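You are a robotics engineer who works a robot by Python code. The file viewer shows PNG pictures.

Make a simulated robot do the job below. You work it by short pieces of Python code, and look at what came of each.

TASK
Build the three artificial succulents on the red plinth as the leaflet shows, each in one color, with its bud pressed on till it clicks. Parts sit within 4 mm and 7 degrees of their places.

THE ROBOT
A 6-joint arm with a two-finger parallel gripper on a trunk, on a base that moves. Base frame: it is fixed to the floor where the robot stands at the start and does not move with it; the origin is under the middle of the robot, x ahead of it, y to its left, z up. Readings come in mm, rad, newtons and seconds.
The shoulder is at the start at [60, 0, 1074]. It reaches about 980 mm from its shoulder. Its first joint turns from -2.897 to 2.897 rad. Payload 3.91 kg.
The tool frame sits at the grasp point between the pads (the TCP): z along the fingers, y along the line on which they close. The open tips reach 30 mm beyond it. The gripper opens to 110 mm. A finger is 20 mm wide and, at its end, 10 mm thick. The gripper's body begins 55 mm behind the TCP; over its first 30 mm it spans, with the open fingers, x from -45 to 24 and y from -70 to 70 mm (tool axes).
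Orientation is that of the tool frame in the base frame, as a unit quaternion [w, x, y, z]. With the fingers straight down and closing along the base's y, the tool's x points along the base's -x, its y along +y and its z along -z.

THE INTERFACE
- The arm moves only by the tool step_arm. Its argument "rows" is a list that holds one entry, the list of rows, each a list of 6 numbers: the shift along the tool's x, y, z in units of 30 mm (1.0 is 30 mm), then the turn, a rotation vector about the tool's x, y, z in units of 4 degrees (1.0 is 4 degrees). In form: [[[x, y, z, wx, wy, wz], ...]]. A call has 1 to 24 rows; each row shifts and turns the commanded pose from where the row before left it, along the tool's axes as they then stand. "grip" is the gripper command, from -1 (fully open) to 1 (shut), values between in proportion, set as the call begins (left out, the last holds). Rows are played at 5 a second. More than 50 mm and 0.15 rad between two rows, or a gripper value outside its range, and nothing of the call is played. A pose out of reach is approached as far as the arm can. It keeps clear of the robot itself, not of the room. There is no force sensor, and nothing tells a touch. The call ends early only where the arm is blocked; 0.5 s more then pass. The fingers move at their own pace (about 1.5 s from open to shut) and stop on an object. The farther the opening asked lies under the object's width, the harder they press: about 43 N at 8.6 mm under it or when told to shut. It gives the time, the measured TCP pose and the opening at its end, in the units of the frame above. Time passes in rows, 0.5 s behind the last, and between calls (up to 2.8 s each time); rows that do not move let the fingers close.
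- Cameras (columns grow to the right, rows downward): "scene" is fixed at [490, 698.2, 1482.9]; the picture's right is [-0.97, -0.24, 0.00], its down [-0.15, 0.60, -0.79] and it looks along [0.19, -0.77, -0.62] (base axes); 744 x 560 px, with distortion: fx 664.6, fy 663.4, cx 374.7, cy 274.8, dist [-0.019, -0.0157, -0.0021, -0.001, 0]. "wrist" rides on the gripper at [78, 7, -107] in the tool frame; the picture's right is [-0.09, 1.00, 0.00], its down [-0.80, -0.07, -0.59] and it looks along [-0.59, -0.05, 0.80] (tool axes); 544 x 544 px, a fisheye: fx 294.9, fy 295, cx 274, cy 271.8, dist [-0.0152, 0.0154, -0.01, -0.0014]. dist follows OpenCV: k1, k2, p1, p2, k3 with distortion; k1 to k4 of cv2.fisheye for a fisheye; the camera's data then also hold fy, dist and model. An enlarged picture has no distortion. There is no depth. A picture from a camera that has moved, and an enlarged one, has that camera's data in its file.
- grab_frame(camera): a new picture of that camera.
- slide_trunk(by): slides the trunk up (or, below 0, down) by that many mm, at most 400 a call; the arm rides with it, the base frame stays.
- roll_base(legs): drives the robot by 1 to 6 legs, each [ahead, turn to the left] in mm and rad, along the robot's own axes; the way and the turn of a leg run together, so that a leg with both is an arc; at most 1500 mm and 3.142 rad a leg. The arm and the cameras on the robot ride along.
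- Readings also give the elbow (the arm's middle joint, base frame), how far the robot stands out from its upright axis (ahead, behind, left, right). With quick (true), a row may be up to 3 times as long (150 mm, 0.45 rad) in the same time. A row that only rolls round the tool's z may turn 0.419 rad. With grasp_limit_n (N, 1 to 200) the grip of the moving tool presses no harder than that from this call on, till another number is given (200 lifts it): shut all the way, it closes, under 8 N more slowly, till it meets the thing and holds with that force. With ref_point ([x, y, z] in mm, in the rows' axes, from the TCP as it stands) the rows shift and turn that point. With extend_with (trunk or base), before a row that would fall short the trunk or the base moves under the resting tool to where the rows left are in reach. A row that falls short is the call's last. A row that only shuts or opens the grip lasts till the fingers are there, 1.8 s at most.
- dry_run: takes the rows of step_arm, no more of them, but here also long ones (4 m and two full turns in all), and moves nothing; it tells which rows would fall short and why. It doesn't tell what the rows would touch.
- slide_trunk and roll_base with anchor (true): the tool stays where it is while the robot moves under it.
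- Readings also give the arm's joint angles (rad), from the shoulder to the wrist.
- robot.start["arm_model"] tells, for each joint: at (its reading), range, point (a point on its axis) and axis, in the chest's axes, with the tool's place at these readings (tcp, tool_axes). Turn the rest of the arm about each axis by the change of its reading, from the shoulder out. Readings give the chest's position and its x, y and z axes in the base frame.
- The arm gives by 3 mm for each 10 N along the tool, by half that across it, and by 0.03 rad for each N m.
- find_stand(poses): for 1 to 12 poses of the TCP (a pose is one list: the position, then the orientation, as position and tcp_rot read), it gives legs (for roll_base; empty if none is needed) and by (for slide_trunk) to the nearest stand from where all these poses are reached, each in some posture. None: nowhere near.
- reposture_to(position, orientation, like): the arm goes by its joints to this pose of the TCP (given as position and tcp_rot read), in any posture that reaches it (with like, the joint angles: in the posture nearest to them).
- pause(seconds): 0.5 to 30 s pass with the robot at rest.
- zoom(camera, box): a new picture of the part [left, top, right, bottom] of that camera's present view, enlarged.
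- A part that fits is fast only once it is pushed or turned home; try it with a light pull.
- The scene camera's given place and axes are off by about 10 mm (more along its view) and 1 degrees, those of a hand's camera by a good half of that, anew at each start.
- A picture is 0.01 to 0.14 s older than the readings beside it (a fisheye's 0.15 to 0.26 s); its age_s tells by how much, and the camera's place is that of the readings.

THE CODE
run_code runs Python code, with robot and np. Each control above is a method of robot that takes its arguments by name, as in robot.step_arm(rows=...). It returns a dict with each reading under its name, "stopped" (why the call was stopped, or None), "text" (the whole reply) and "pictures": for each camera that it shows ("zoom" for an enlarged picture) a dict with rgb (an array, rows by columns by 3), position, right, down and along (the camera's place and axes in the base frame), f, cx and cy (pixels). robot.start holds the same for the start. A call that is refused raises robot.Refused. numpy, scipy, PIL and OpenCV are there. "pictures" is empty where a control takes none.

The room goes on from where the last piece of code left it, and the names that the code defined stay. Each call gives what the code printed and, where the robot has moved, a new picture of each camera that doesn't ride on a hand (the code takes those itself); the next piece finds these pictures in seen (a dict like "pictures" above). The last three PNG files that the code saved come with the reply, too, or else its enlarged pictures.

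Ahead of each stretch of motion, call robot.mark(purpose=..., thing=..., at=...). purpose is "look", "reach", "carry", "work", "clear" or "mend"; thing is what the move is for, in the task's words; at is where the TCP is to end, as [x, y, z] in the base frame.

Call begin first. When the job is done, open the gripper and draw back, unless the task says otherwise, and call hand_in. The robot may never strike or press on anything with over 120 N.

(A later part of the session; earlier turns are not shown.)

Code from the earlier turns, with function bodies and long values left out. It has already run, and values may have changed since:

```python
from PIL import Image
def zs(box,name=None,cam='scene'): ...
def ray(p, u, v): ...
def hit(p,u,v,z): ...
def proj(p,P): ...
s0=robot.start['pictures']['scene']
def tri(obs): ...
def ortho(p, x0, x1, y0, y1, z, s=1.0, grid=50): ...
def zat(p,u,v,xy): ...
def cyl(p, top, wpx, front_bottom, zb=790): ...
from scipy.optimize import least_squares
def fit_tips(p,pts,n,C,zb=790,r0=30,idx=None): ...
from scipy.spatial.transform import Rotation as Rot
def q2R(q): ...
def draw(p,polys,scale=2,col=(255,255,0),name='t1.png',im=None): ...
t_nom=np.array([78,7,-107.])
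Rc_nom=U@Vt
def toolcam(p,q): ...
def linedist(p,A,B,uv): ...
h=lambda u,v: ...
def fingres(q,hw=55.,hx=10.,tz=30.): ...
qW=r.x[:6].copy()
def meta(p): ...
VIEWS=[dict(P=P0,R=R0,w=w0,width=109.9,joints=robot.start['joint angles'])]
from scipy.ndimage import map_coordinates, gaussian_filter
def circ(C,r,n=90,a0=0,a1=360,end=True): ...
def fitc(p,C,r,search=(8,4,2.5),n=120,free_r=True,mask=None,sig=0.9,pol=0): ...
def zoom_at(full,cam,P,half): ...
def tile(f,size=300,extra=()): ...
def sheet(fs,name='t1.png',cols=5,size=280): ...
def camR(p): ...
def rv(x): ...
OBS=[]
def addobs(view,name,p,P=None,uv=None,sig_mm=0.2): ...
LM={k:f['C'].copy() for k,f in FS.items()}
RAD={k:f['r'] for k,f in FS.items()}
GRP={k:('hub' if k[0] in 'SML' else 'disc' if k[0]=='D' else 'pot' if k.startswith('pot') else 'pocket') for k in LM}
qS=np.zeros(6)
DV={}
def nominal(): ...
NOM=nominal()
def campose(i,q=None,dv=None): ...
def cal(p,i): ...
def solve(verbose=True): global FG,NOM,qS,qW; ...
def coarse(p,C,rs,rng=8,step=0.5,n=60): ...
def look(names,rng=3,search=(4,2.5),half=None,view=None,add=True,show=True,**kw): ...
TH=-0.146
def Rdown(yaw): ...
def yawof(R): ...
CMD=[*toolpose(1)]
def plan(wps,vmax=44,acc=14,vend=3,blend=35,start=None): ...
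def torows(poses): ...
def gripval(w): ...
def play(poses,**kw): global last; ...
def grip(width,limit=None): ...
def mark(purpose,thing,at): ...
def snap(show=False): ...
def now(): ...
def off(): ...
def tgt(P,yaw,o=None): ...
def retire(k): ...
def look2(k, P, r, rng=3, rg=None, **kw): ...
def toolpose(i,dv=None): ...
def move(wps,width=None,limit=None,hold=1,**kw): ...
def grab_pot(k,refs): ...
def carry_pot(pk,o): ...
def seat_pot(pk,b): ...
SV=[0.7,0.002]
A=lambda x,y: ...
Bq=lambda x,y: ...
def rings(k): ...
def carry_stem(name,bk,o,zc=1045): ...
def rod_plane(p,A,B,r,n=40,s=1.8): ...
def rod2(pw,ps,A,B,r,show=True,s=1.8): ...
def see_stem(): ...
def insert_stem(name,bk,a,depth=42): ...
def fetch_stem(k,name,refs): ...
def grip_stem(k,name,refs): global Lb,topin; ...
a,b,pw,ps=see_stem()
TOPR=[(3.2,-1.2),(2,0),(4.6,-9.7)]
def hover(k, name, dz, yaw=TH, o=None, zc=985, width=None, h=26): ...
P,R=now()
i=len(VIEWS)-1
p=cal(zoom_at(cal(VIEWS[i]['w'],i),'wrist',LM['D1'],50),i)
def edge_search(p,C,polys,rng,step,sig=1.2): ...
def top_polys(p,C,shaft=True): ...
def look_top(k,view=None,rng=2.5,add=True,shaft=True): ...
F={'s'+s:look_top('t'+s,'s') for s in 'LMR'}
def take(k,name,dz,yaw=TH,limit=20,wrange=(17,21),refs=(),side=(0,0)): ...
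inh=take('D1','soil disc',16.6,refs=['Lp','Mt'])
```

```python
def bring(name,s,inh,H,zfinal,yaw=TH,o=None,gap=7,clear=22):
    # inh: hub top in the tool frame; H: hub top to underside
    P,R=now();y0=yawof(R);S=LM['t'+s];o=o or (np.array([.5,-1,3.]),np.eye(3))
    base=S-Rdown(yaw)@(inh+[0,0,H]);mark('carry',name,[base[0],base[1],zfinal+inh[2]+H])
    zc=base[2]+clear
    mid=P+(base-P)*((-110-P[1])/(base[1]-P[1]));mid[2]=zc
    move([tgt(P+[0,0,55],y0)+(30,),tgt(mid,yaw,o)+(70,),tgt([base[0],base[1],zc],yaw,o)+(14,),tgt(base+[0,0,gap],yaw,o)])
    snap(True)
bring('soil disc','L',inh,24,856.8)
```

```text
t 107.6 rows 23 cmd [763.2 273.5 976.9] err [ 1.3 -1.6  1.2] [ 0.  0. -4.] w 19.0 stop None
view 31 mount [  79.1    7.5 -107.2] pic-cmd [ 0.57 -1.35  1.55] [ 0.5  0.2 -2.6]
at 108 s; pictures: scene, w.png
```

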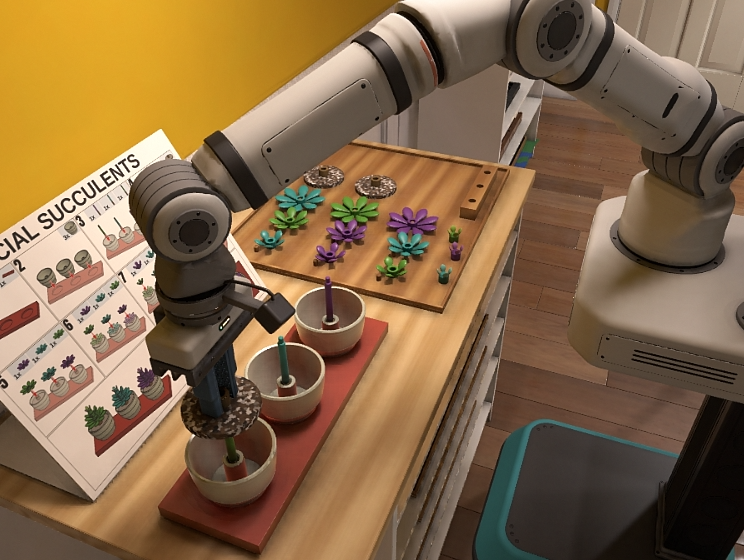

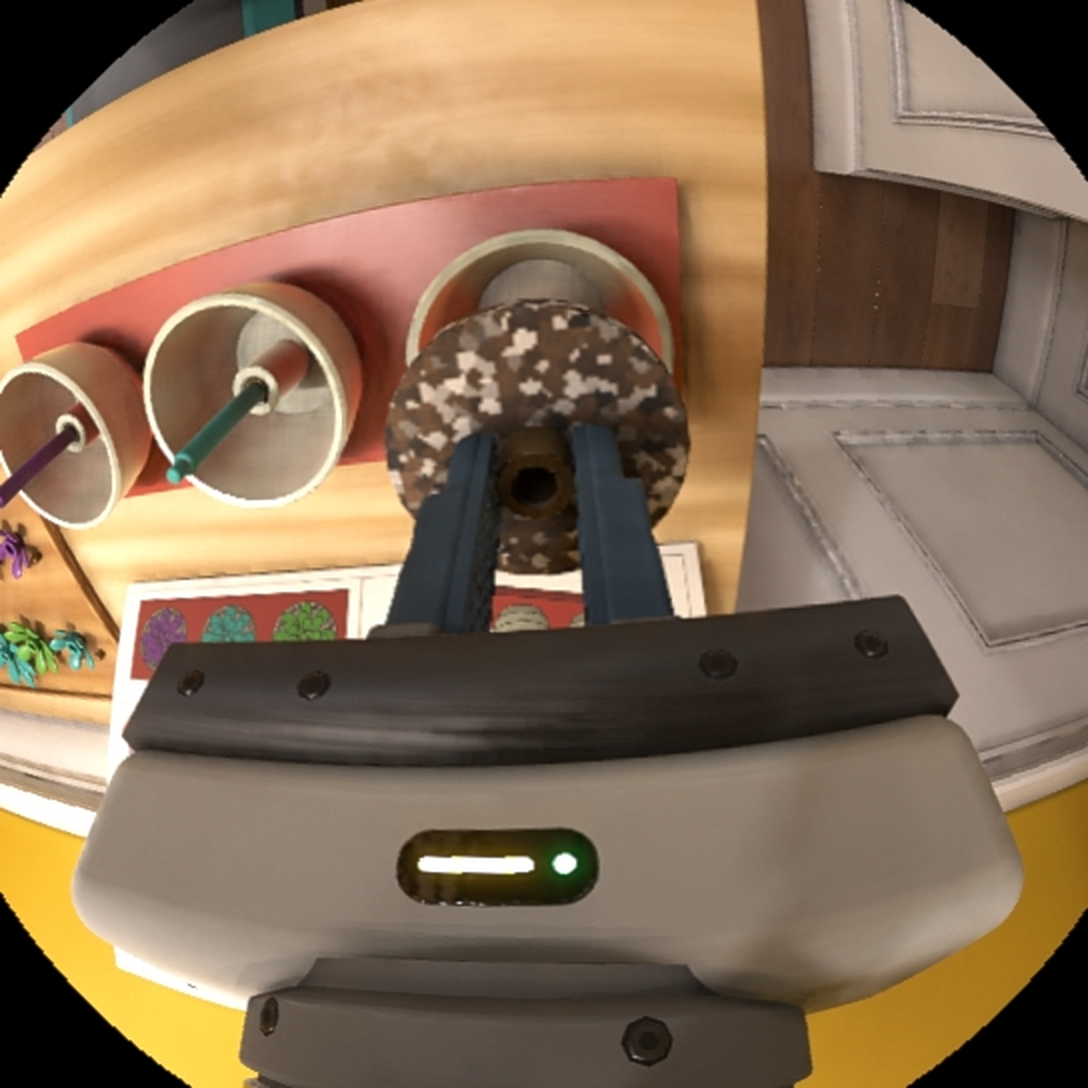

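```python
def locate(s,inh,r_hub,H,tops=True,others=None):
    i=len(VIEWS)-1;F={}
    oth=others if others is not None else {'L':'MR','M':'LR','R':'M'}[s]
    F.update(look(['r'+x for x in oth],rng=2.5,show=False,free_r=False))
    F.update(look(['r'+s],rng=2.5,show=False,free_r=False,add=False,mask=lambda a,E:(a>115)&(a<228)))
    f=F['r'+s]
    if tops:
        for x in {'L':'M','M':'LR','R':'M'}[s]:F['t'+x]=look_top('t'+x)
    solve(False);P,R=now()
    LM['held']=P+R@inh;RAD['held']=r_hub
    p=cal(zoom_at(cal(VIEWS[i]['w'],i),'wrist',LM['held'],14),i)
    C=coarse(p,LM['held'],[(r_hub,0),(5.3,-1.2),(6.5,0)],2,.15);f=fitc(p,C,r_hub,search=(3,2));F['held']=f
    now_in=R.T@(f['C']-P);print('in hand now',now_in.round(2),'change',(now_in-inh).round(2),'r',round(f['r'],2))
    U=P+R@(now_in+[0,0,H]);print('underside - stem top',(U-LM['t'+s]).round(2),'tilt',(R[:2,2]*1e3).round(1),'off',off()[0].round(2),'dv',DV.get(i,np.zeros(6))[:3].round(2))
    sheet(F,cols=3,size=320);return U,now_in
U,inh2=locate('L',inh,9.95,24)
P,R=now();ps=cal(zoom_at(cal(s0,'s'),'scene',U-[0,0,15],45),'s')
draw(ps,[circ(U+[0,0,8],41.8),circ(U,41.8,60,30,210),np.array([LM['tL']+[4.5*.84,4.5*.54,0],LM['tL']+[4.5*.84,4.5*.54,-70]])],name='t2.png');
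```

```text
rM d [-1.61  0.06] r 46.0 inl 0.96
rR d [-1.62 -0.08] r 46.0 inl 0.96
rL d [-1.68  0.23] r 46.0 inl 0.31
tM 31 d [-1.7  -0.15] score 1.42
in hand now [ 0.31 -0.08 16.91] change [-0.02 -0.01  0.  ] r 9.93
underside - stem top [ 3.14 -3.07  1.63] tilt [0.2 0. ] off [ 1.52 -1.09  1.65] dv [0.93 0.27 0.11]
at 108 s; pictures: t1.png, t2.png
```

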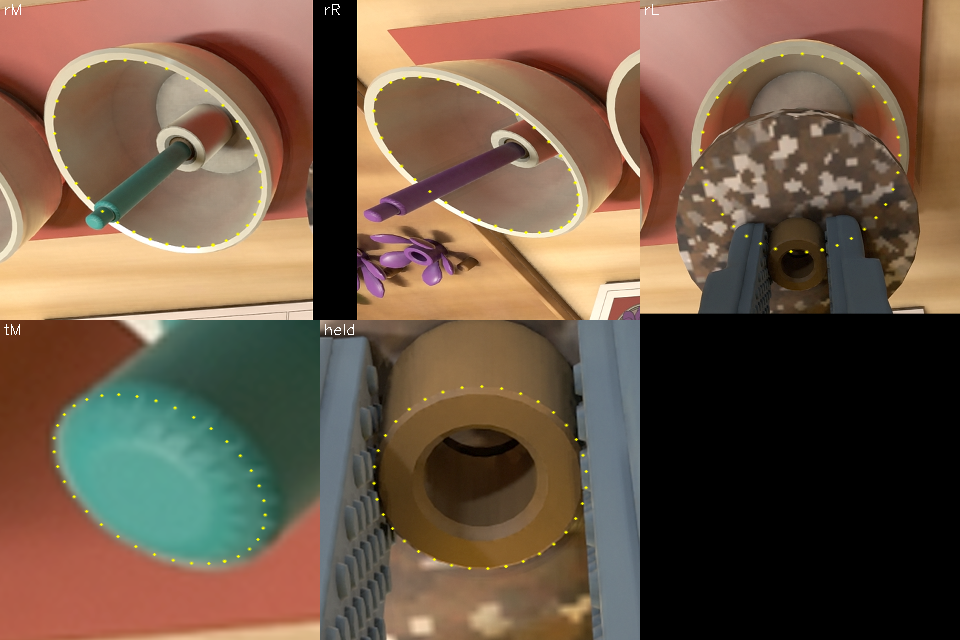

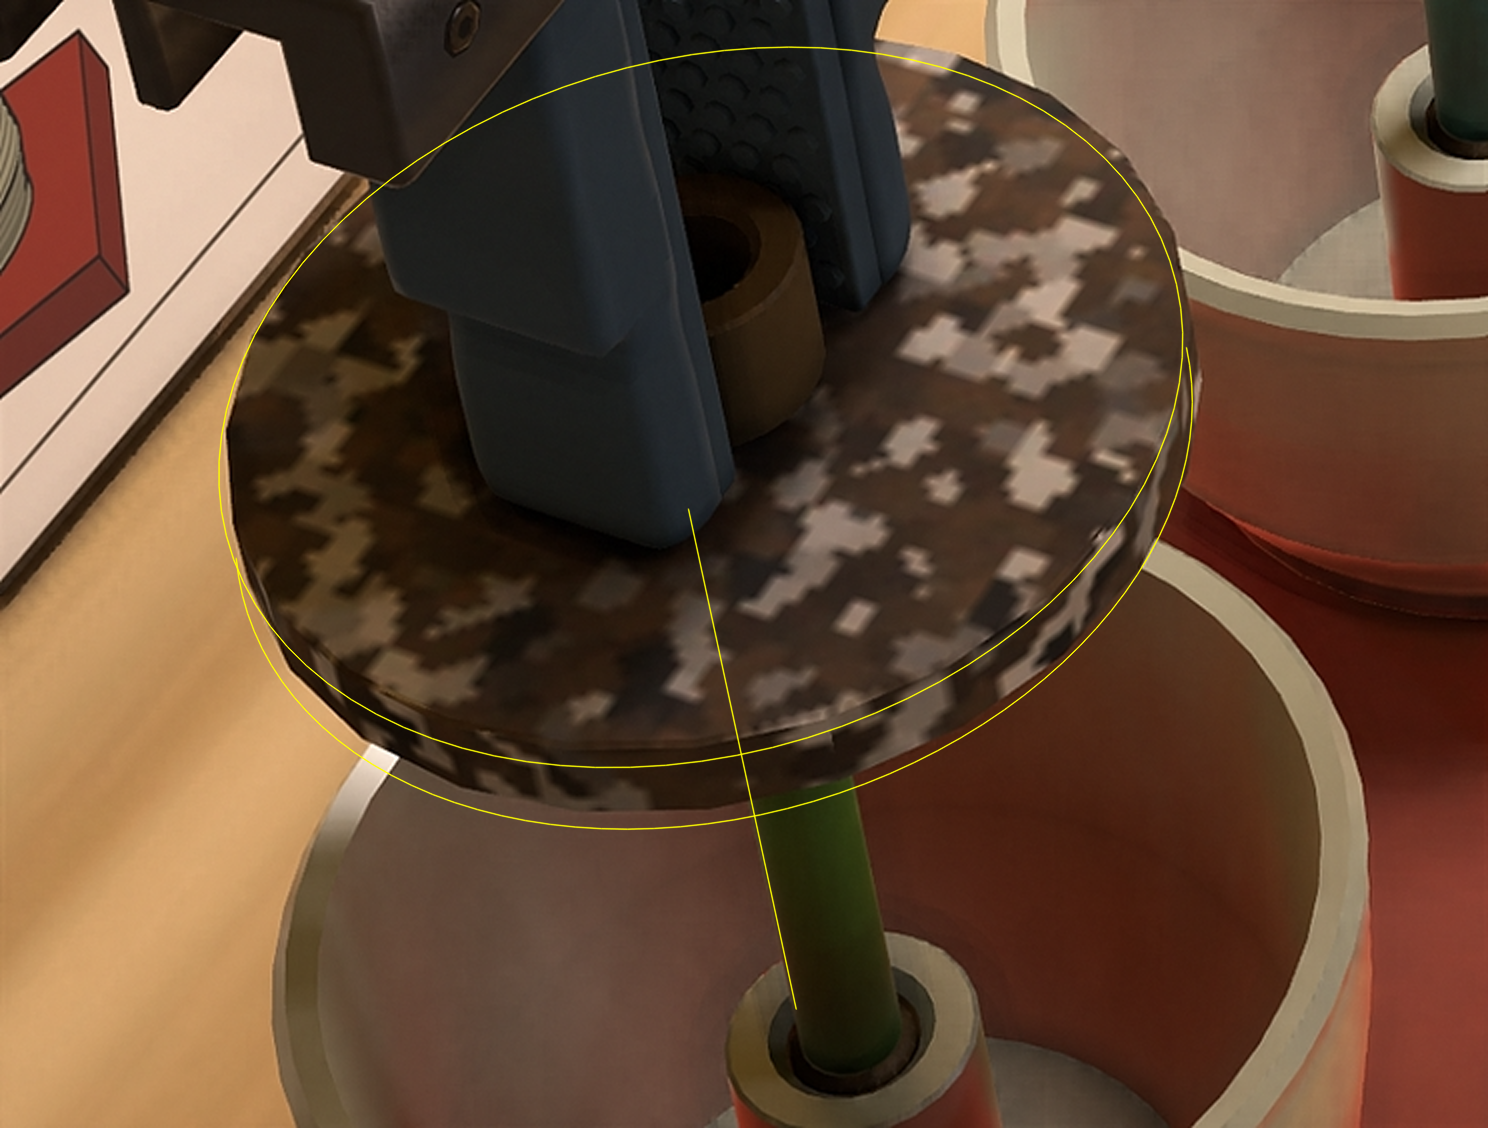

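```python
print(LM['tL'],LM['rL'],LM['bL'])
ZT={'stemtop':('boss',75.4,.3),'rim':('boss',20,.2)}
TOOLOBS=[]  # (view, point in tool frame, bearing in the scene camera, sigma)
def solve(verbose=True):
    global qW,qS,NOM,FG
    from scipy.sparse import lil_matrix
    NOM=nominal()
    names=sorted({o[1] for o in OBS});views=sorted({o[0] for o in OBS if o[0]!='s'}|{t[0] for t in TOOLOBS});groups=sorted({GRP.get(n,n) for n in names})
    gz={g:np.mean([LM[n][2] for n in names if GRP.get(n,n)==g]) for g in groups}
    x0=np.r_[qW,qS,55.3,9.6,30,np.concatenate([DV.get(i,np.zeros(6)) for i in views]),np.concatenate([LM[n][:2] for n in names]),[gz[g] for g in groups]]
    iv=15;il=iv+6*len(views);ig=il+2*len(names)
    ov=[o[0] for o in OBS];on=np.array([names.index(o[1]) for o in OBS]);B=np.array([o[2] for o in OBS]);S=np.array([o[3] for o in OBS])
    gi=np.array([groups.index(GRP.get(n,n)) for n in names]);vi=np.array([len(views) if v=='s' else views.index(v) for v in ov])
    TP=[toolpose(i,np.zeros(6)) for i in views];TPp=np.array([t[0] for t in TP]);TPr=np.array([t[1] for t in TP]);Rs0=camR(s0)
    zt=[(groups.index(a),groups.index(b),d,s) for a,(b,d,s) in ZT.items() if a in groups and b in groups]
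    def un(x): return np.c_[x[il:ig].reshape(-1,2),x[ig:][gi]]
    def ob(x):
        dv=x[iv:il].reshape(-1,6);R=Rot.from_rotvec(dv[:,3:]).as_matrix()@TPr;Pp=TPp+dv[:,:3]
        O=Pp+R@(t_nom+x[:3]);Rc=R@(rv(x[3:6])@Rc_nom);so,sR=s0['position']+x[6:9],rv(x[9:12])@Rs0
        O=np.vstack([O,so]);Rc=np.concatenate([Rc,sR[None]])
        d=np.einsum('nij,ni->nj',Rc[vi],un(x)[on]-O[vi]);L=np.linalg.norm(d,axis=1);ex=[]
        for (v,pt,b,sg) in TOOLOBS:
            j=views.index(v);e=sR.T@(Pp[j]+R[j]@pt-so);ex+=list((e/np.linalg.norm(e)-b)/sg)
        return (d/L[:,None]-B),L,ex
    def f(x):
        dv=x[iv:il].reshape(-1,6);e,L,ex=ob(x);z=x[ig:]
        return np.concatenate([(e/S[:,None]).ravel(),ex,fingres(x[:6],*x[12:15])/1.5,x[:3]/5,x[3:6]/.01,x[6:9]/12,x[9:12]/.017,[(x[12]-55.3)/.5,(x[13]-9.8)/.4,(x[14]-30)/.3],(dv[:,:3]/SV[0]).ravel(),(dv[:,3:]/SV[1]).ravel(),(z-x0[ig:])/30,[(z[a]-z[b]-d)/s for a,b,d,s in zt]])
    res=least_squares(f,x0,loss='soft_l1',f_scale=2,x_scale='jac',max_nfev=25);x=res.x
    qW=x[:6].copy();qS=x[6:12].copy();FG=x[12:15].copy()
    for j,i in enumerate(views):DV[i]=x[iv+6*j:iv+6*j+6].copy()
    for n,P in zip(names,un(x)):LM[n]=P
    e,L,ex=ob(x);em=np.linalg.norm(e,axis=1)*L
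    if verbose:
        print('qW',qW[:3].round(2),(qW[3:]*1e3).round(1),'qS',qS[:3].round(1),(qS[3:]*1e3).round(1),'cost',round(res.cost,1),'rms mm',np.sqrt(np.mean(em**2)).round(2))
        print('z',{g:round(z,1) for g,z in zip(groups,x[ig:].tolist()) if not g[-1].isdigit()})
        print('worst',[(OBS[j][0],OBS[j][1],round(float(em[j]),2)) for j in np.argsort(-em)[:5]],'tool',np.round(ex[-3:],1))
def toolobs(i,pt,p,X,sig_mm=.3):
    d=X-p['position'];L=np.linalg.norm(d);b=np.array([p['right'],p['down'],p['along']])@d/L
    TOOLOBS[:]=[t for t in TOOLOBS if t[0]!=i];TOOLOBS.append((i,np.array(pt,float),b,sig_mm/L))
def locate(s,inh,r_hub,H,tops=True,others=None,disc=False):
    i=len(VIEWS)-1;F={}
    oth=others if others is not None else {'L':'MR','M':'LR','R':'M'}[s]
    F.update(look(['r'+x for x in oth],rng=2.5,show=False,free_r=False))
    F.update(look(['r'+s],rng=2.5,show=False,free_r=False,add=False,mask=lambda a,E:(a>112)&(a<231)))
    f=F['r'+s]
    if f and f['inl']>.22: addobs(i,'r'+s,f['p'],f['C'],.25)
    if tops:
        for x in {'L':'M','M':'LR','R':'M'}[s]:F['t'+x]=look_top('t'+x)
    solve(False);P,R=now()
    LM['held']=P+R@inh;RAD['held']=r_hub
    p=cal(zoom_at(cal(VIEWS[i]['w'],i),'wrist',LM['held'],14),i)
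    C=coarse(p,LM['held'],[(r_hub,0),(5.3,-1.2),(6.5,0)],2,.15);f=fitc(p,C,r_hub,search=(3,2));F['held']=f
    now_in=R.T@(f['C']-P);print('in hand now',now_in.round(2),'change',(now_in-inh).round(2),'r',round(f['r'],2))
    U=P+R@(now_in+[0,0,H])
    if disc:
        ps=cal(zoom_at(cal(s0,'s'),'scene',U,45),'s');d=U-ps['position'];az=np.degrees(np.arctan2(d[1],d[0]))
        po=[(circ([0,0,.6],41.5,80,az+95,az+265),1),(circ([0,0,7.5],41.5,30,az-85,az-40),.3),(circ([0,0,7.5],41.5,15,az+65,az+85),.15)]
        X,_=edge_search(ps,U,po,2.4,.2,sig=1.5);print('scene says',(X-U).round(2));toolobs(i,now_in+[0,0,H],ps,X,.35)
        draw(ps,[q+X for q,_ in po],name='t2.png',scale=1.5);solve(False);P,R=now();U=P+R@(now_in+[0,0,H])
    print('underside - stem top',(U-LM['t'+s]).round(2),'tilt',(R[:2,2]*1e3).round(1),'off',off()[0].round(2),'dv',DV.get(i,np.zeros(6))[:3].round(2))
    sheet(F,cols=3,size=320);return U,now_in
solve()
U,inh2=locate('L',inh,9.95,24,disc=True);solve()
print([(LM['t'+s]-LM['r'+s]).round(2) for s in 'LMR'])
```

```text
[761.31239284 275.44171739 936.00606183] [762.52000359 273.43222765 878.06879086] [762.71690449 273.4755892  856.8029393 ]
qW [-1.58  2.7  -0.93] [  0.8 -13.3   5.9] qS [ 7.7 -2.1 -9.8] [-16.   -7.1  -9.2] cost 39.5 rms mm 0.1
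z {'boss': 856.8, 'disc': 827.8, 'hub': 817.8, 'pocket': 819.3, 'pot': 870.2, 'rim': 876.8, 'stemtop': 932.2}
worst [('s', 'boss11', 0.37), (0, 'pM', 0.29), ('s', 'bM', 0.25), ('s', 'Mp', 0.22), (11, 'boss11', 0.22)] tool []
rM d [-0.02  0.05] r 46.0 inl 0.95
rR d [-0.   -0.01] r 46.0 inl 0.96
rL d [-0.26  0.33] r 46.0 inl 0.33
tM 31 d [-0.05  0.  ] score 1.44
in hand now [ 0.31 -0.08 16.91] change [-0.02 -0.    0.  ] r 9.94
scene says [-0.4 -0.8  0. ]
underside - stem top [ 1.03 -0.41  6.31] tilt [0.6 0.7] off [ 1.81 -1.44  1.58] dv [ 1.22 -0.08  0.04]
qW [-2.09  2.63  0.04] [  0.7 -13.6   5.9] qS [  8.2  -2.  -10.3] [-15.8  -7.   -9.1] cost 40.4 rms mm 0.1
z {'boss': 855.8, 'disc': 826.9, 'hub': 816.9, 'pocket': 818.3, 'pot': 869.3, 'rim': 875.9, 'stemtop': 931.2}
worst [('s', 'boss11', 0.36), (0, 'pM', 0.25), ('s', 'bM', 0.24), ('s', 'Mp', 0.22), (11, 'boss11', 0.22)] tool [-0.7  0.1 -0.2]
[array([ 0.25, -0.16, 55.4 ]), array([ 0.21, -0.31, 55.4 ]), array([-0.14,  0.58, 55.4 ])]
at 108 s; pictures: t2.png, t1.png
```

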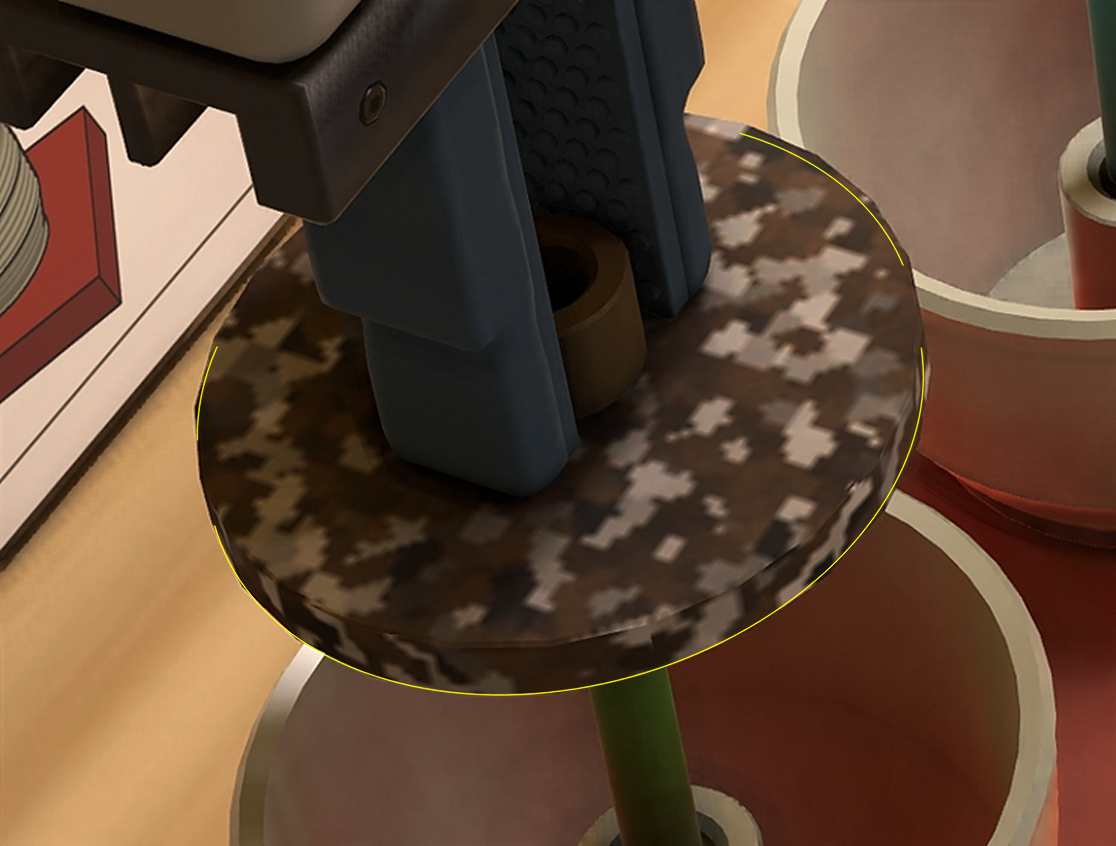

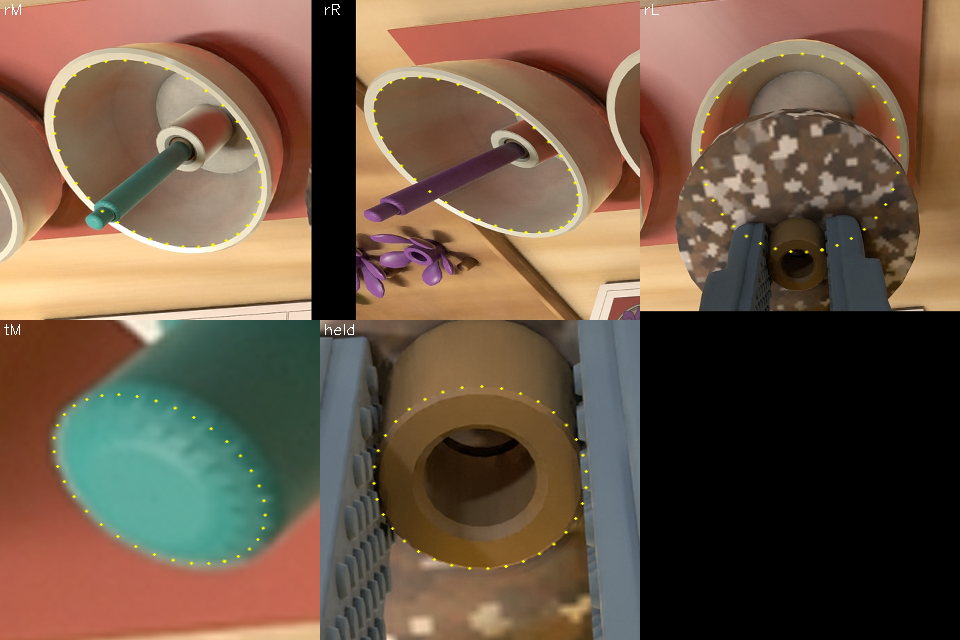

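```python
TOOLOBS.clear();solve(False)
P,R=now();f_in=None
i=len(VIEWS)-1;p=cal(zoom_at(cal(VIEWS[i]['w'],i),'wrist',P+R@inh,14),i);f=fitc(p,P+R@inh,9.95,search=(4,2));inh2=R.T@(f['C']-P)
U=P+R@(inh2+[0,0,24]);print(inh2,U-LM['tL'])
d=(LM['tL']-U)[:2];d=(d+np.array([-1.03,.41]))/2
T=np.array([P[0]+d[0],P[1]+d[1],LM['tL'][2]+inh2[2]+24]);Tf=np.array([T[0],T[1],LM['bL'][2]+inh2[2]+24+0.3]);o=off()
mark('carry','soil disc',Tf)
move([tgt(T+[0,0,2],TH,o)+(1.5,),tgt(T-[0,0,17],TH,o)],vmax=6,acc=4,vend=3,hold=0)
snap();i=len(VIEWS)-1;P,R=now()
p=cal(zoom_at(cal(VIEWS[i]['w'],i),'wrist',P+R@inh,25),i);draw(p,[circ(P+R@inh2,9.95)],name='t1.png',scale=1.5);print(P-(T-[0,0,17]))
```

```text
[ 0.32138182 -0.0857627  16.90893752] [ 1.67262616 -0.5109738   5.34383581]
t 109.0 rows 5 cmd [761.9 274.  954.6] err [-0.6 -1.3  2. ] [ 1. -0. -6.] w 19.0 stop None
view 32 mount [  76.5    6.9 -106.4] pic-cmd [ 0.03 -1.46  2.  ] [ 2.1 -0.9 -5. ]
[-1.86835822 -0.05197187  0.44387639]
at 109 s; pictures: scene, t1.png
```

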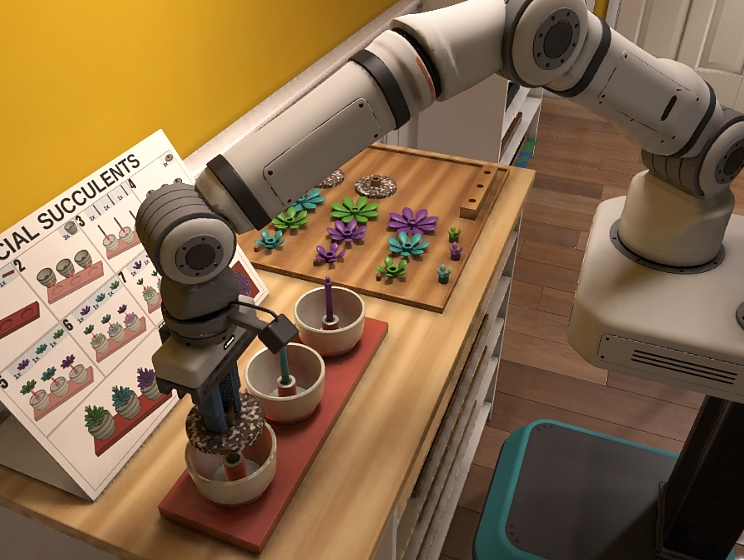

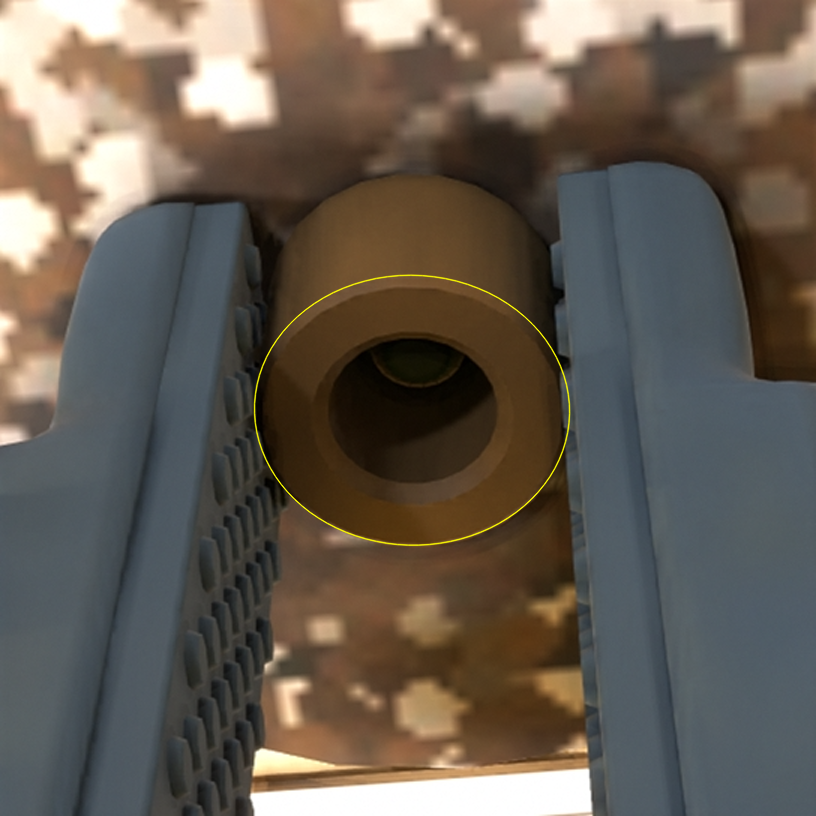

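```python
F=look(['rM','rR'],rng=2.5,show=False,free_r=False);solve(False);P,R=now();print(P-(T-[0,0,17]),off()[0])
o2=((o[0]+off()[0])/2,o[1])
move([tgt(Tf,TH,o2)],vmax=12,acc=6,vend=2)
snap();F=look(['rM','rR','rL'],rng=2.5,show=False,free_r=False,add=False);
for k in ('rM','rR'):
    if F[k] and F[k]['inl']>.5:addobs(len(VIEWS)-1,k,F[k]['p'],F[k]['C'])
solve(False);i=len(VIEWS)-1;P,R=now();print(P-Tf,off()[0])
p=cal(zoom_at(cal(VIEWS[i]['w'],i),'wrist',P+R@inh,55),i);draw(p,[circ(P+R@inh2,9.95),circ(LM['rL'],46)],name='t1.png',scale=2);
```

```text
rM d [-1.    1.25] r 46.0 inl 0.88
rR d [-1.33  2.02] r 46.0 inl 0.65
[-1.35559136 -0.4802277   0.93944327] [ 0.54070112 -1.89230421  2.49524832]
t 110.6 rows 8 cmd [762.6 274.2 896. ] err [-0.6 -1.2  2.8] [ 1. -0. -6.] w 19.0 stop None
view 33 mount [  77.     6.9 -107.1] pic-cmd [-0.26 -1.4   3.1 ] [ 1.6 -0.  -4.3]
rM d [-0.9   1.03] r 46.0 inl 0.96
rR d [2.71 0.36] r 46.0 inl 0.21
rL d [-0.87  0.56] r 46.0 inl 0.8
[-1.0270337   0.03483689  1.52622857] [ 0.1914631  -1.61735347  3.55175526]
at 111 s; pictures: scene, t1.png
```

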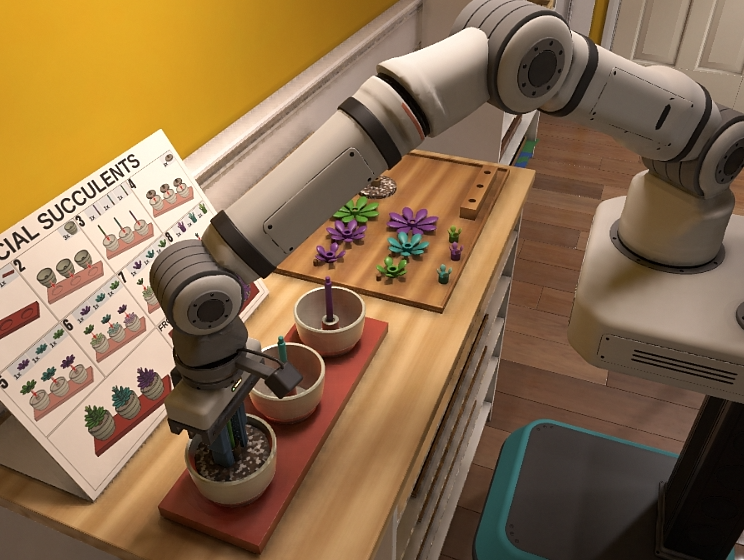

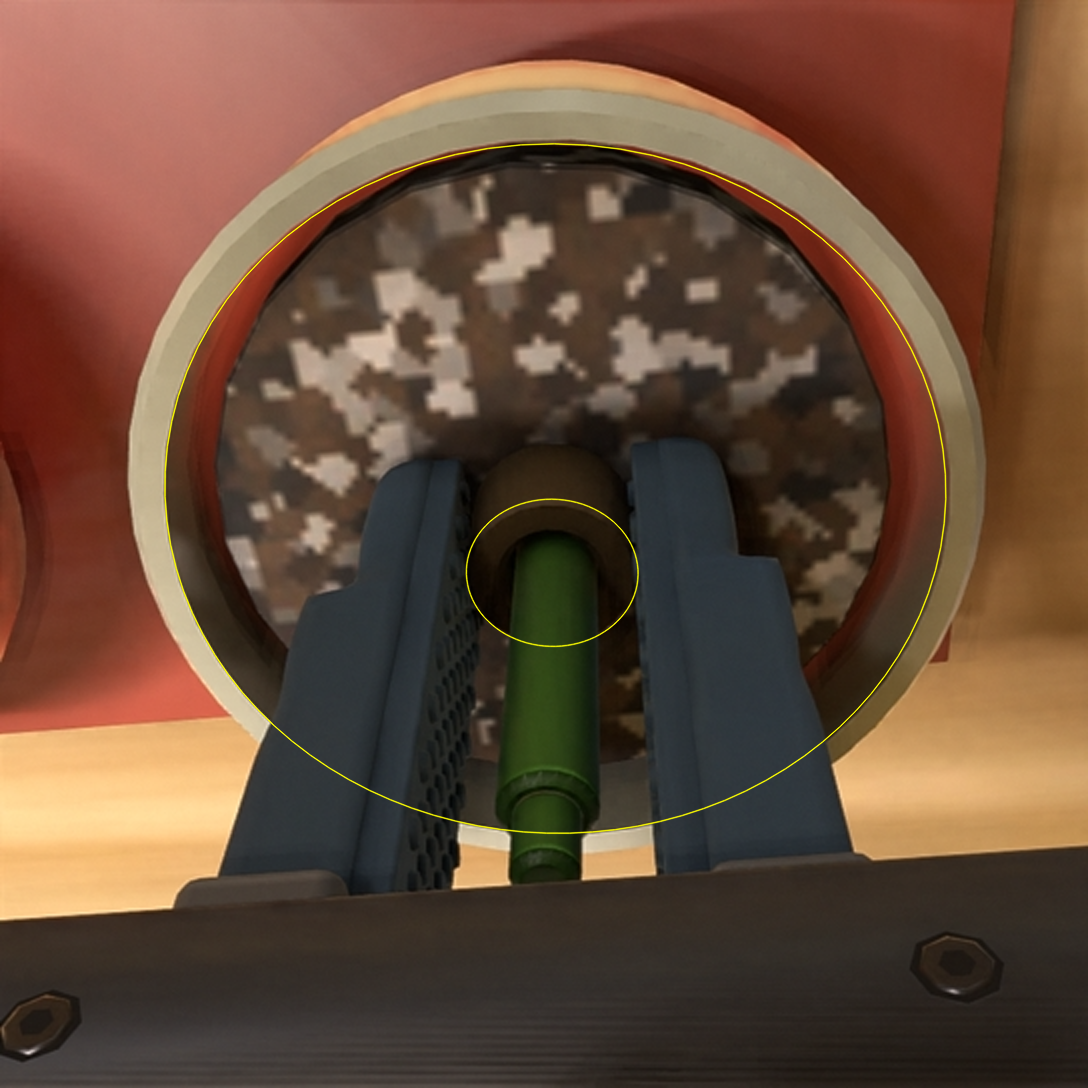

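```python
def release(name,w=34):
    P,R=now();mark('clear',name,[P[0],P[1],985]);grip(w)
def check_placed(s,ztop,r,show=True):
    # height of a hub top on stem s, from the scene camera, taking it to be on the stem's axis
    if 't'+s in LM and any(o[1]=='t'+s for o in OBS):retire('t'+s)
    F={'t':look_top('t'+s,'s')};LM['t'+s]=F['t']['C']+[0,0,1.05]
    retire('r'+s);F.update(look(['r'+s],view='s',rng=2,show=False,free_r=False));old=LM['r'+s].copy()
    if F['r'+s] and F['r'+s]['inl']>.4:LM['r'+s]=F['r'+s]['C'].copy()
    w=(ztop-LM['r'+s][2])/(LM['t'+s][2]-LM['r'+s][2]);C=LM['r'+s]*(1-w)+LM['t'+s]*w
    p=cal(zoom_at(cal(s0,'s'),'scene',C,20),'s');X=coarse(p,C,[(r,0),(6.5,0)],4,.2);f=fitc(p,X,r,search=(3,2),free_r=False);F['hub']=f
    uv=proj(p,f['C'])[0];z=zat(p,uv[0],uv[1],C);print('placed',s,'top z',round(z,1),'expected',round(ztop,1),'above boss',round(z-LM['bL'][2],1),'stem lean',(LM['t'+s]-LM['r'+s])[:2].round(2),'inl',f['inl'])
    if show:sheet(F,name='t3.png',size=350)
    return z
release('soil disc')
hover('D2','soil disc',16.6)
F=look(['D2','Lg','Mp','Lp'],rng=3);solve(False);P,R=now();print('rel',R.T@(LM['D2']-P))
check_placed('L',LM['bL'][2]+24,9.95)
```

```text
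t 111.4 rows 1 cmd [762.6 274.2 896. ] err [ 0.4 -1.4  3.3] [ 1. -0. -6.] w 34.1 stop None
t 116.5 rows 24 cmd [ 765.  -447.4  868.4] err [-1.3  0.1  0.7] [ 0.  0. -4.] w 34.1 stop None
view 34 mount [  76.9    6.  -108.2] pic-cmd [-1.05 -0.58  1.55] [-0.1  0.6 -1.9]
D2 d [-0.17 -0.04] r 9.94 inl 0.94
Lg d [-0.32 -0.29] r 9.41 inl 0.9
Mp d [-0.36 -0.52] r 9.57 inl 0.85
Lp d [ 0.01 -0.42] r 9.3 inl 0.82
rel [-1.11720598 -0.33959468 42.46954335]
tL s d [-0.05  0.1 ] score 1.51
rL d [ 0.1  -0.07] r 46.0 inl 0.96
placed L top z 880.5 expected 880.7 above boss 23.8 stem lean [0.04 0.  ] inl 0.7916666666666666
at 117 s; pictures: scene, t1.png, t3.png
```

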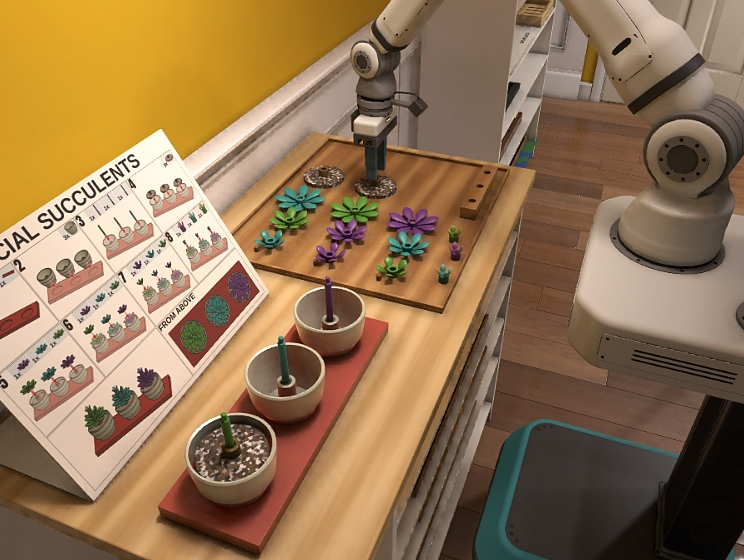

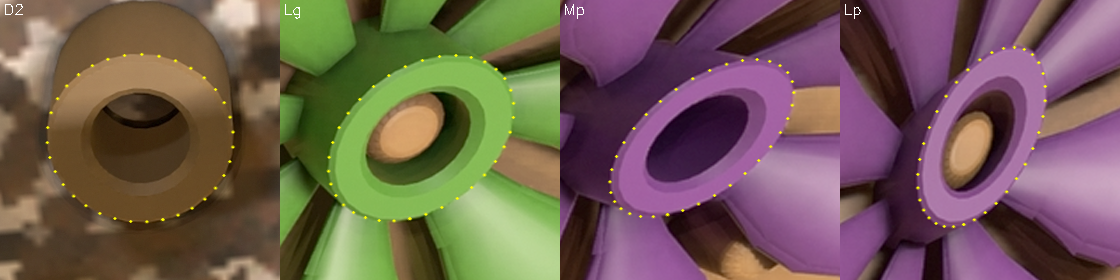

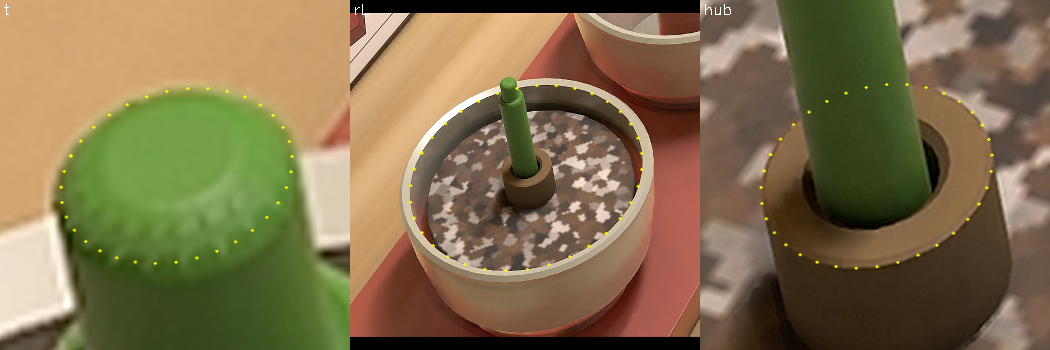

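```python
def locate(s,inh,r_hub,H,tops=True,others=None,disc=False):
    i=len(VIEWS)-1;F={}
    oth=others if others is not None else {'L':'MR','M':'LR','R':'M'}[s]
    F.update(look(['r'+x for x in oth],rng=2.5,show=False,free_r=False))
    F.update(look(['r'+s],rng=2.5,show=False,free_r=False,add=False,mask=lambda a,E:(a>112)&(a<231)))
    f=F['r'+s]
    if f and f['inl']>.22: addobs(i,'r'+s,f['p'],f['C'],.25)
    if s=='R':
        ks=[k for k in ('Sg','Sp','Mt','Mp') if k not in GONE][:2]
        if ks:F.update(look(ks,rng=3,show=False))
    if tops:
        for x in {'L':'M','M':'LR','R':'M'}[s]:
            if x not in CAPPED:F['t'+x]=look_top('t'+x,shaft=x not in FULL)
    solve(False);P,R=now()
    LM['held']=P+R@inh;RAD['held']=r_hub
    p=cal(zoom_at(cal(VIEWS[i]['w'],i),'wrist',LM['held'],14),i)
    C=coarse(p,LM['held'],[(r_hub,0),(5.3,-1.2),(6.5,0)],2,.15);f=fitc(p,C,r_hub,search=(3,2));F['held']=f
    now_in=R.T@(f['C']-P);print('in hand now',now_in.round(2),'change',(now_in-inh).round(2),'r',round(f['r'],2))
    U=P+R@(now_in+[0,0,H])
    if disc:
        ps=cal(zoom_at(cal(s0,'s'),'scene',U,45),'s');d=U-ps['position'];az=np.degrees(np.arctan2(d[1],d[0]))
        po=[(circ([0,0,1.2],41.5,80,az+95,az+265),1),(circ([0,0,8],41.5,30,az-85,az-50),.3),(circ([0,0,8],41.5,15,az+65,az+85),.15)]
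        X,_=edge_search(ps,U,po,2.4,.2,sig=1.5);print('scene says',(X-U).round(2))
        draw(ps,[q+X for q,_ in po],name='t2.png',scale=1.2)
        if np.linalg.norm(X-U)<1.5:U=U+.4*(X-U)
    print('underside - stem top',(U-LM['t'+s]).round(2),'tilt',(R[:2,2]*1e3).round(1),'off',off()[0].round(2),'dv',DV.get(i,np.zeros(6))[:3].round(2))
    sheet(F,cols=3,size=300);return U,now_in
GONE=set();CAPPED=set();FULL=set()
inh=take('D2','soil disc',16.6,refs=['Lg','Mp'])
bring('soil disc','M',inh,24,856.8,o=(np.array([.5,-1,2.]),np.eye(3)))
U,inh2=locate('M',inh,9.95,24,disc=True)
```

```text
t 117.9 rows 5 cmd [ 766.1 -447.9  842.5] err [ 1.8 -0.4  2.8] [ 0.  1. -7.] w 34.1 stop None
t 119.3 rows 1 cmd [ 766.1 -447.9  842.5] err [ 1.6 -1.   1.8] [ 0.  1. -7.] w 19.1 stop None
view 35 mount [  77.8    7.5 -107.3] pic-cmd [ 1.57 -0.9   2.16] [-0.1  0.9 -5.9]
Lg d [ 0.51 -0.84] r 9.46 inl 0.93
Mp d [ 0.65 -0.64] r 9.63 inl 0.76
D2 d [0.32 0.48] r 9.97 inl 0.81
in hand [ 1.83 -0.1  16.97] moved [0.32 0.48 0.  ]
t 123.7 rows 20 cmd [745.8 145.7 978.1] err [ 3.3 -0.7  1. ] [ 0.  0. -4.] w 19.0 stop None
view 36 mount [  78.     7.5 -107. ] pic-cmd [ 3.14 -0.61  1.23] [-0.7  0.6 -3.2]
rL d [0.48 0.79] r 46.0 inl 0.97
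rR d [0.5  1.26] r 46.0 inl 0.97
rM d [0.54 1.07] r 46.0 inl 0.33
tL 36 d [0.5  0.75] score 1.32
tR 36 d [0.45 1.35] score 1.57
in hand now [ 1.74 -0.07 16.97] change [-0.08  0.03 -0.  ] r 9.97
scene says [-0.2  0.8  0. ]
underside - stem top [ 2.07 -0.22  6.47] tilt [-0.9 -1.3] off [ 2.64 -1.36  1.47] dv [-0.5  -0.75  0.24]
at 124 s; pictures: scene, w.png, t2.png, t1.png
```

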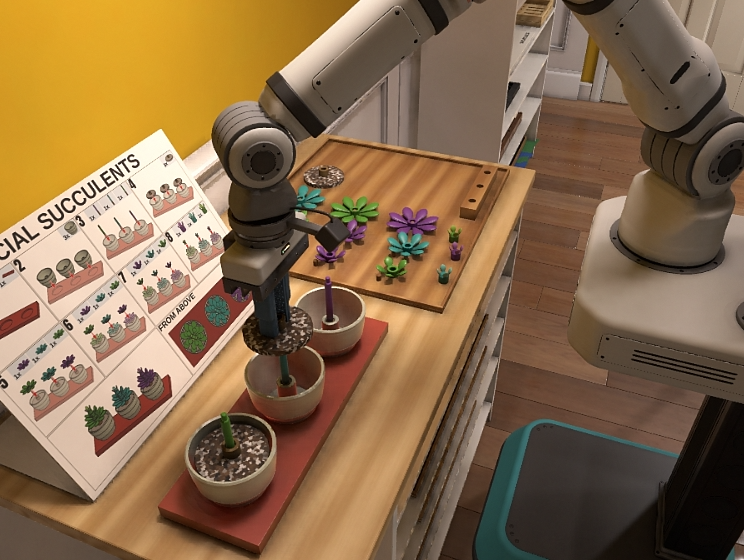

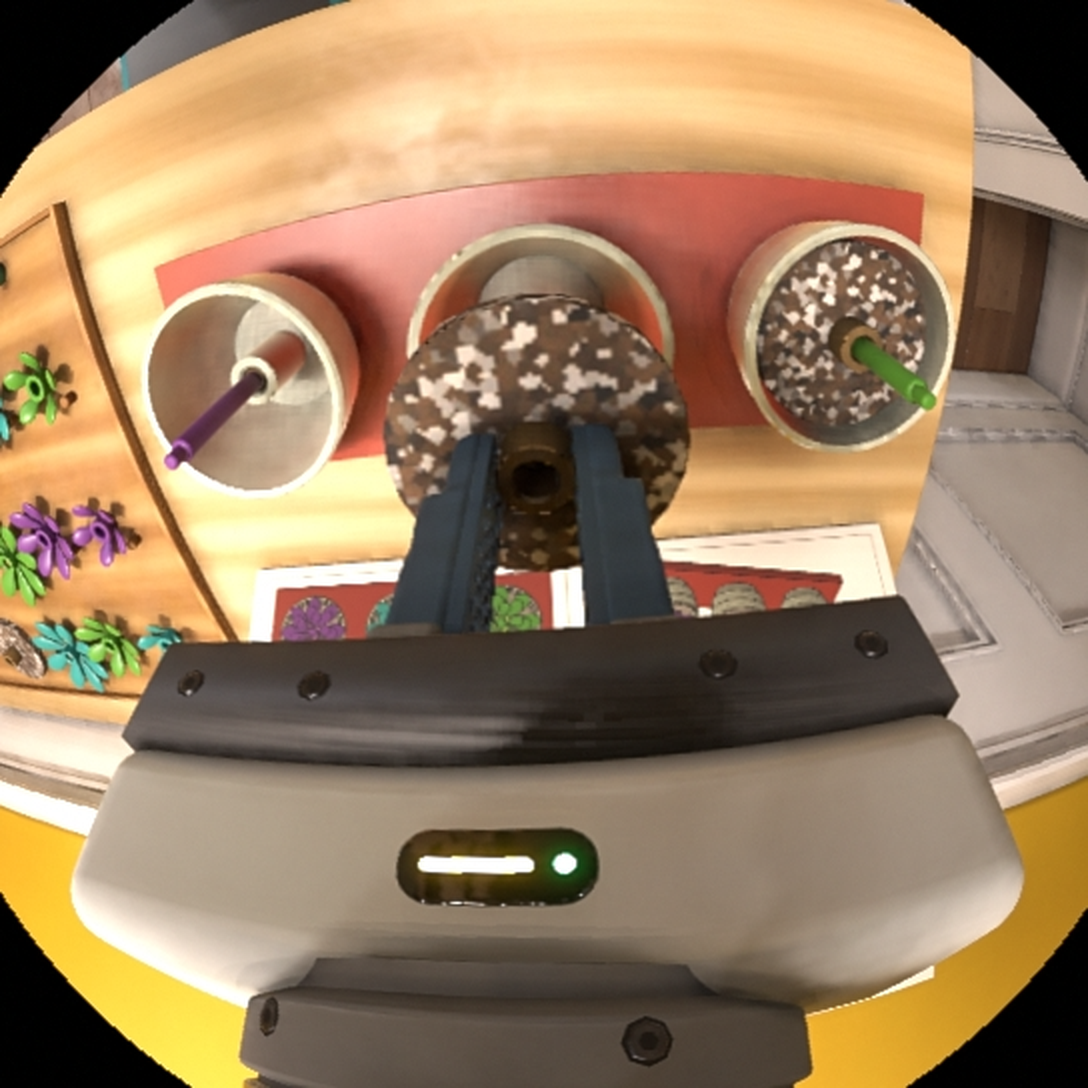

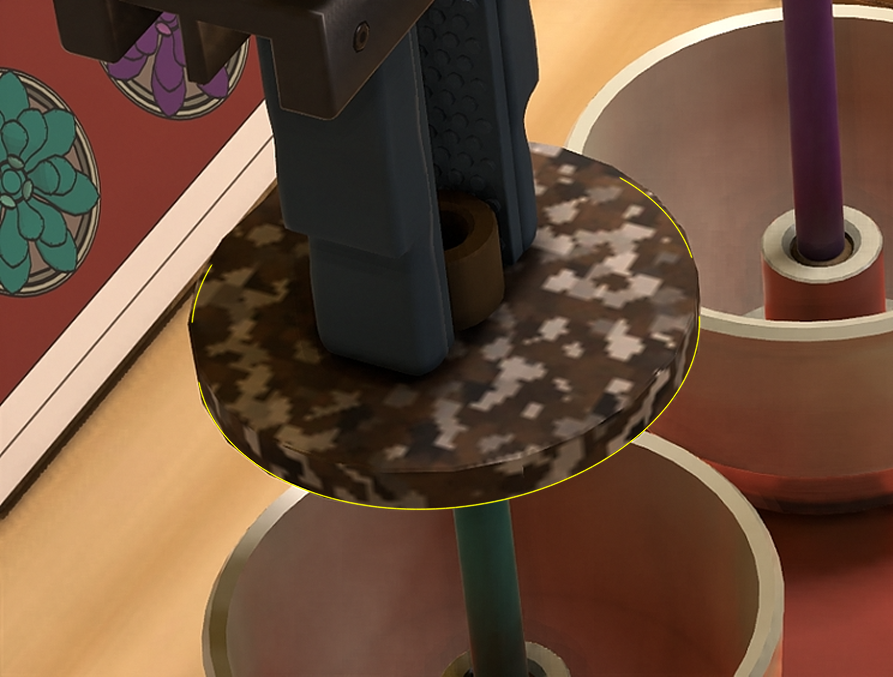

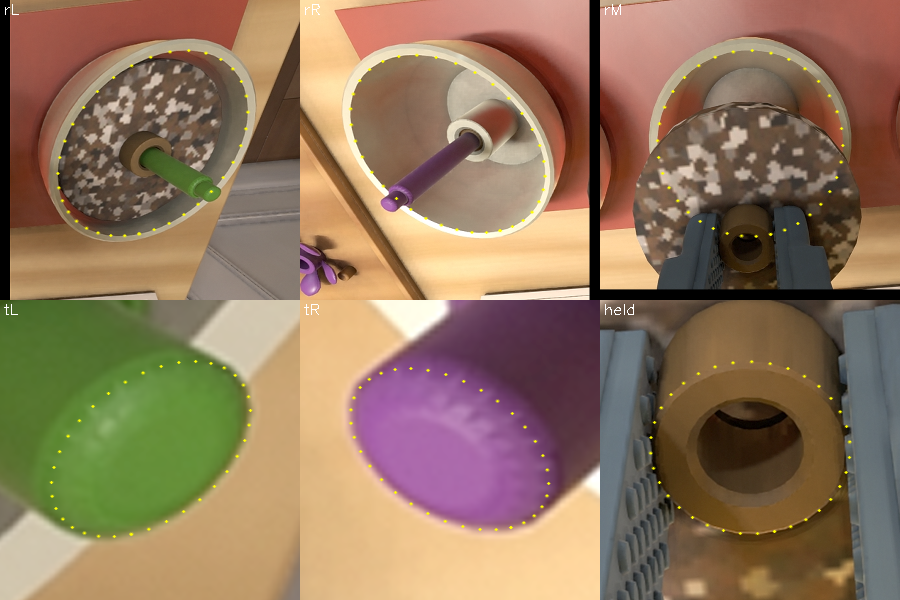

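```python
def thread(name,s,U,inh,H,zunder,yaw=TH,gain=.75,r_hub=9.95,vmax=11):
    P,R=now();o=off();d=(LM['t'+s]-U)[:2]*gain
    T=np.array([P[0]+d[0],P[1]+d[1],P[2]-(U[2]-LM['t'+s][2])]);Tf=np.array([T[0],T[1],P[2]-(U[2]-zunder)])
    mark('carry',name,Tf)
    a=plan([tgt(T+[0,0,1.5],yaw,o)+(1.5,),tgt(T-[0,0,12],yaw,o)],vmax=6,acc=4,vend=6)
    b=plan([tgt(Tf,yaw,o)],vmax=vmax,acc=7,vend=2,start=a[-1])
    play(a+b+[b[-1]]);snap();i=len(VIEWS)-1
    F=look(['r'+x for x in {'L':'M','M':'LR','R':'M'}[s]],rng=2.5,show=False,free_r=False);solve(False);P,R=now()
    print('tool - target',(P-Tf).round(2),'off',off()[0].round(2))
    p=cal(zoom_at(cal(VIEWS[i]['w'],i),'wrist',P+R@inh,55),i);ps=cal(zoom_at(cal(s0,'s'),'scene',P+R@inh,45),'s')
    Image.fromarray(np.hstack([draw(q,[circ(P+R@inh,r_hub)],name=None,scale=1.4)[:761] for q in(p,ps)])).save('t1.png')
thread('soil disc','M',U,inh2,24,LM['bL'][2]-.3)
```

```text
t 126.4 rows 13 cmd [744.2 145.9 895.9] err [-0.1 -1.5  1.7] [-1.  1. -7.] w 19.0 stop None
view 37 mount [  75.7    8.2 -107.6] pic-cmd [ 0.86 -1.2   2.18] [-1.6  2.1 -6.5]
rL d [-0.94 -0.19] r 46.0 inl 0.93
rR d [-0.89  1.33] r 46.0 inl 0.95
tool - target [-1.34 -0.16  1.34] off [ 1.3  -1.51  2.81]
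at 126 s; pictures: scene, t1.png
```

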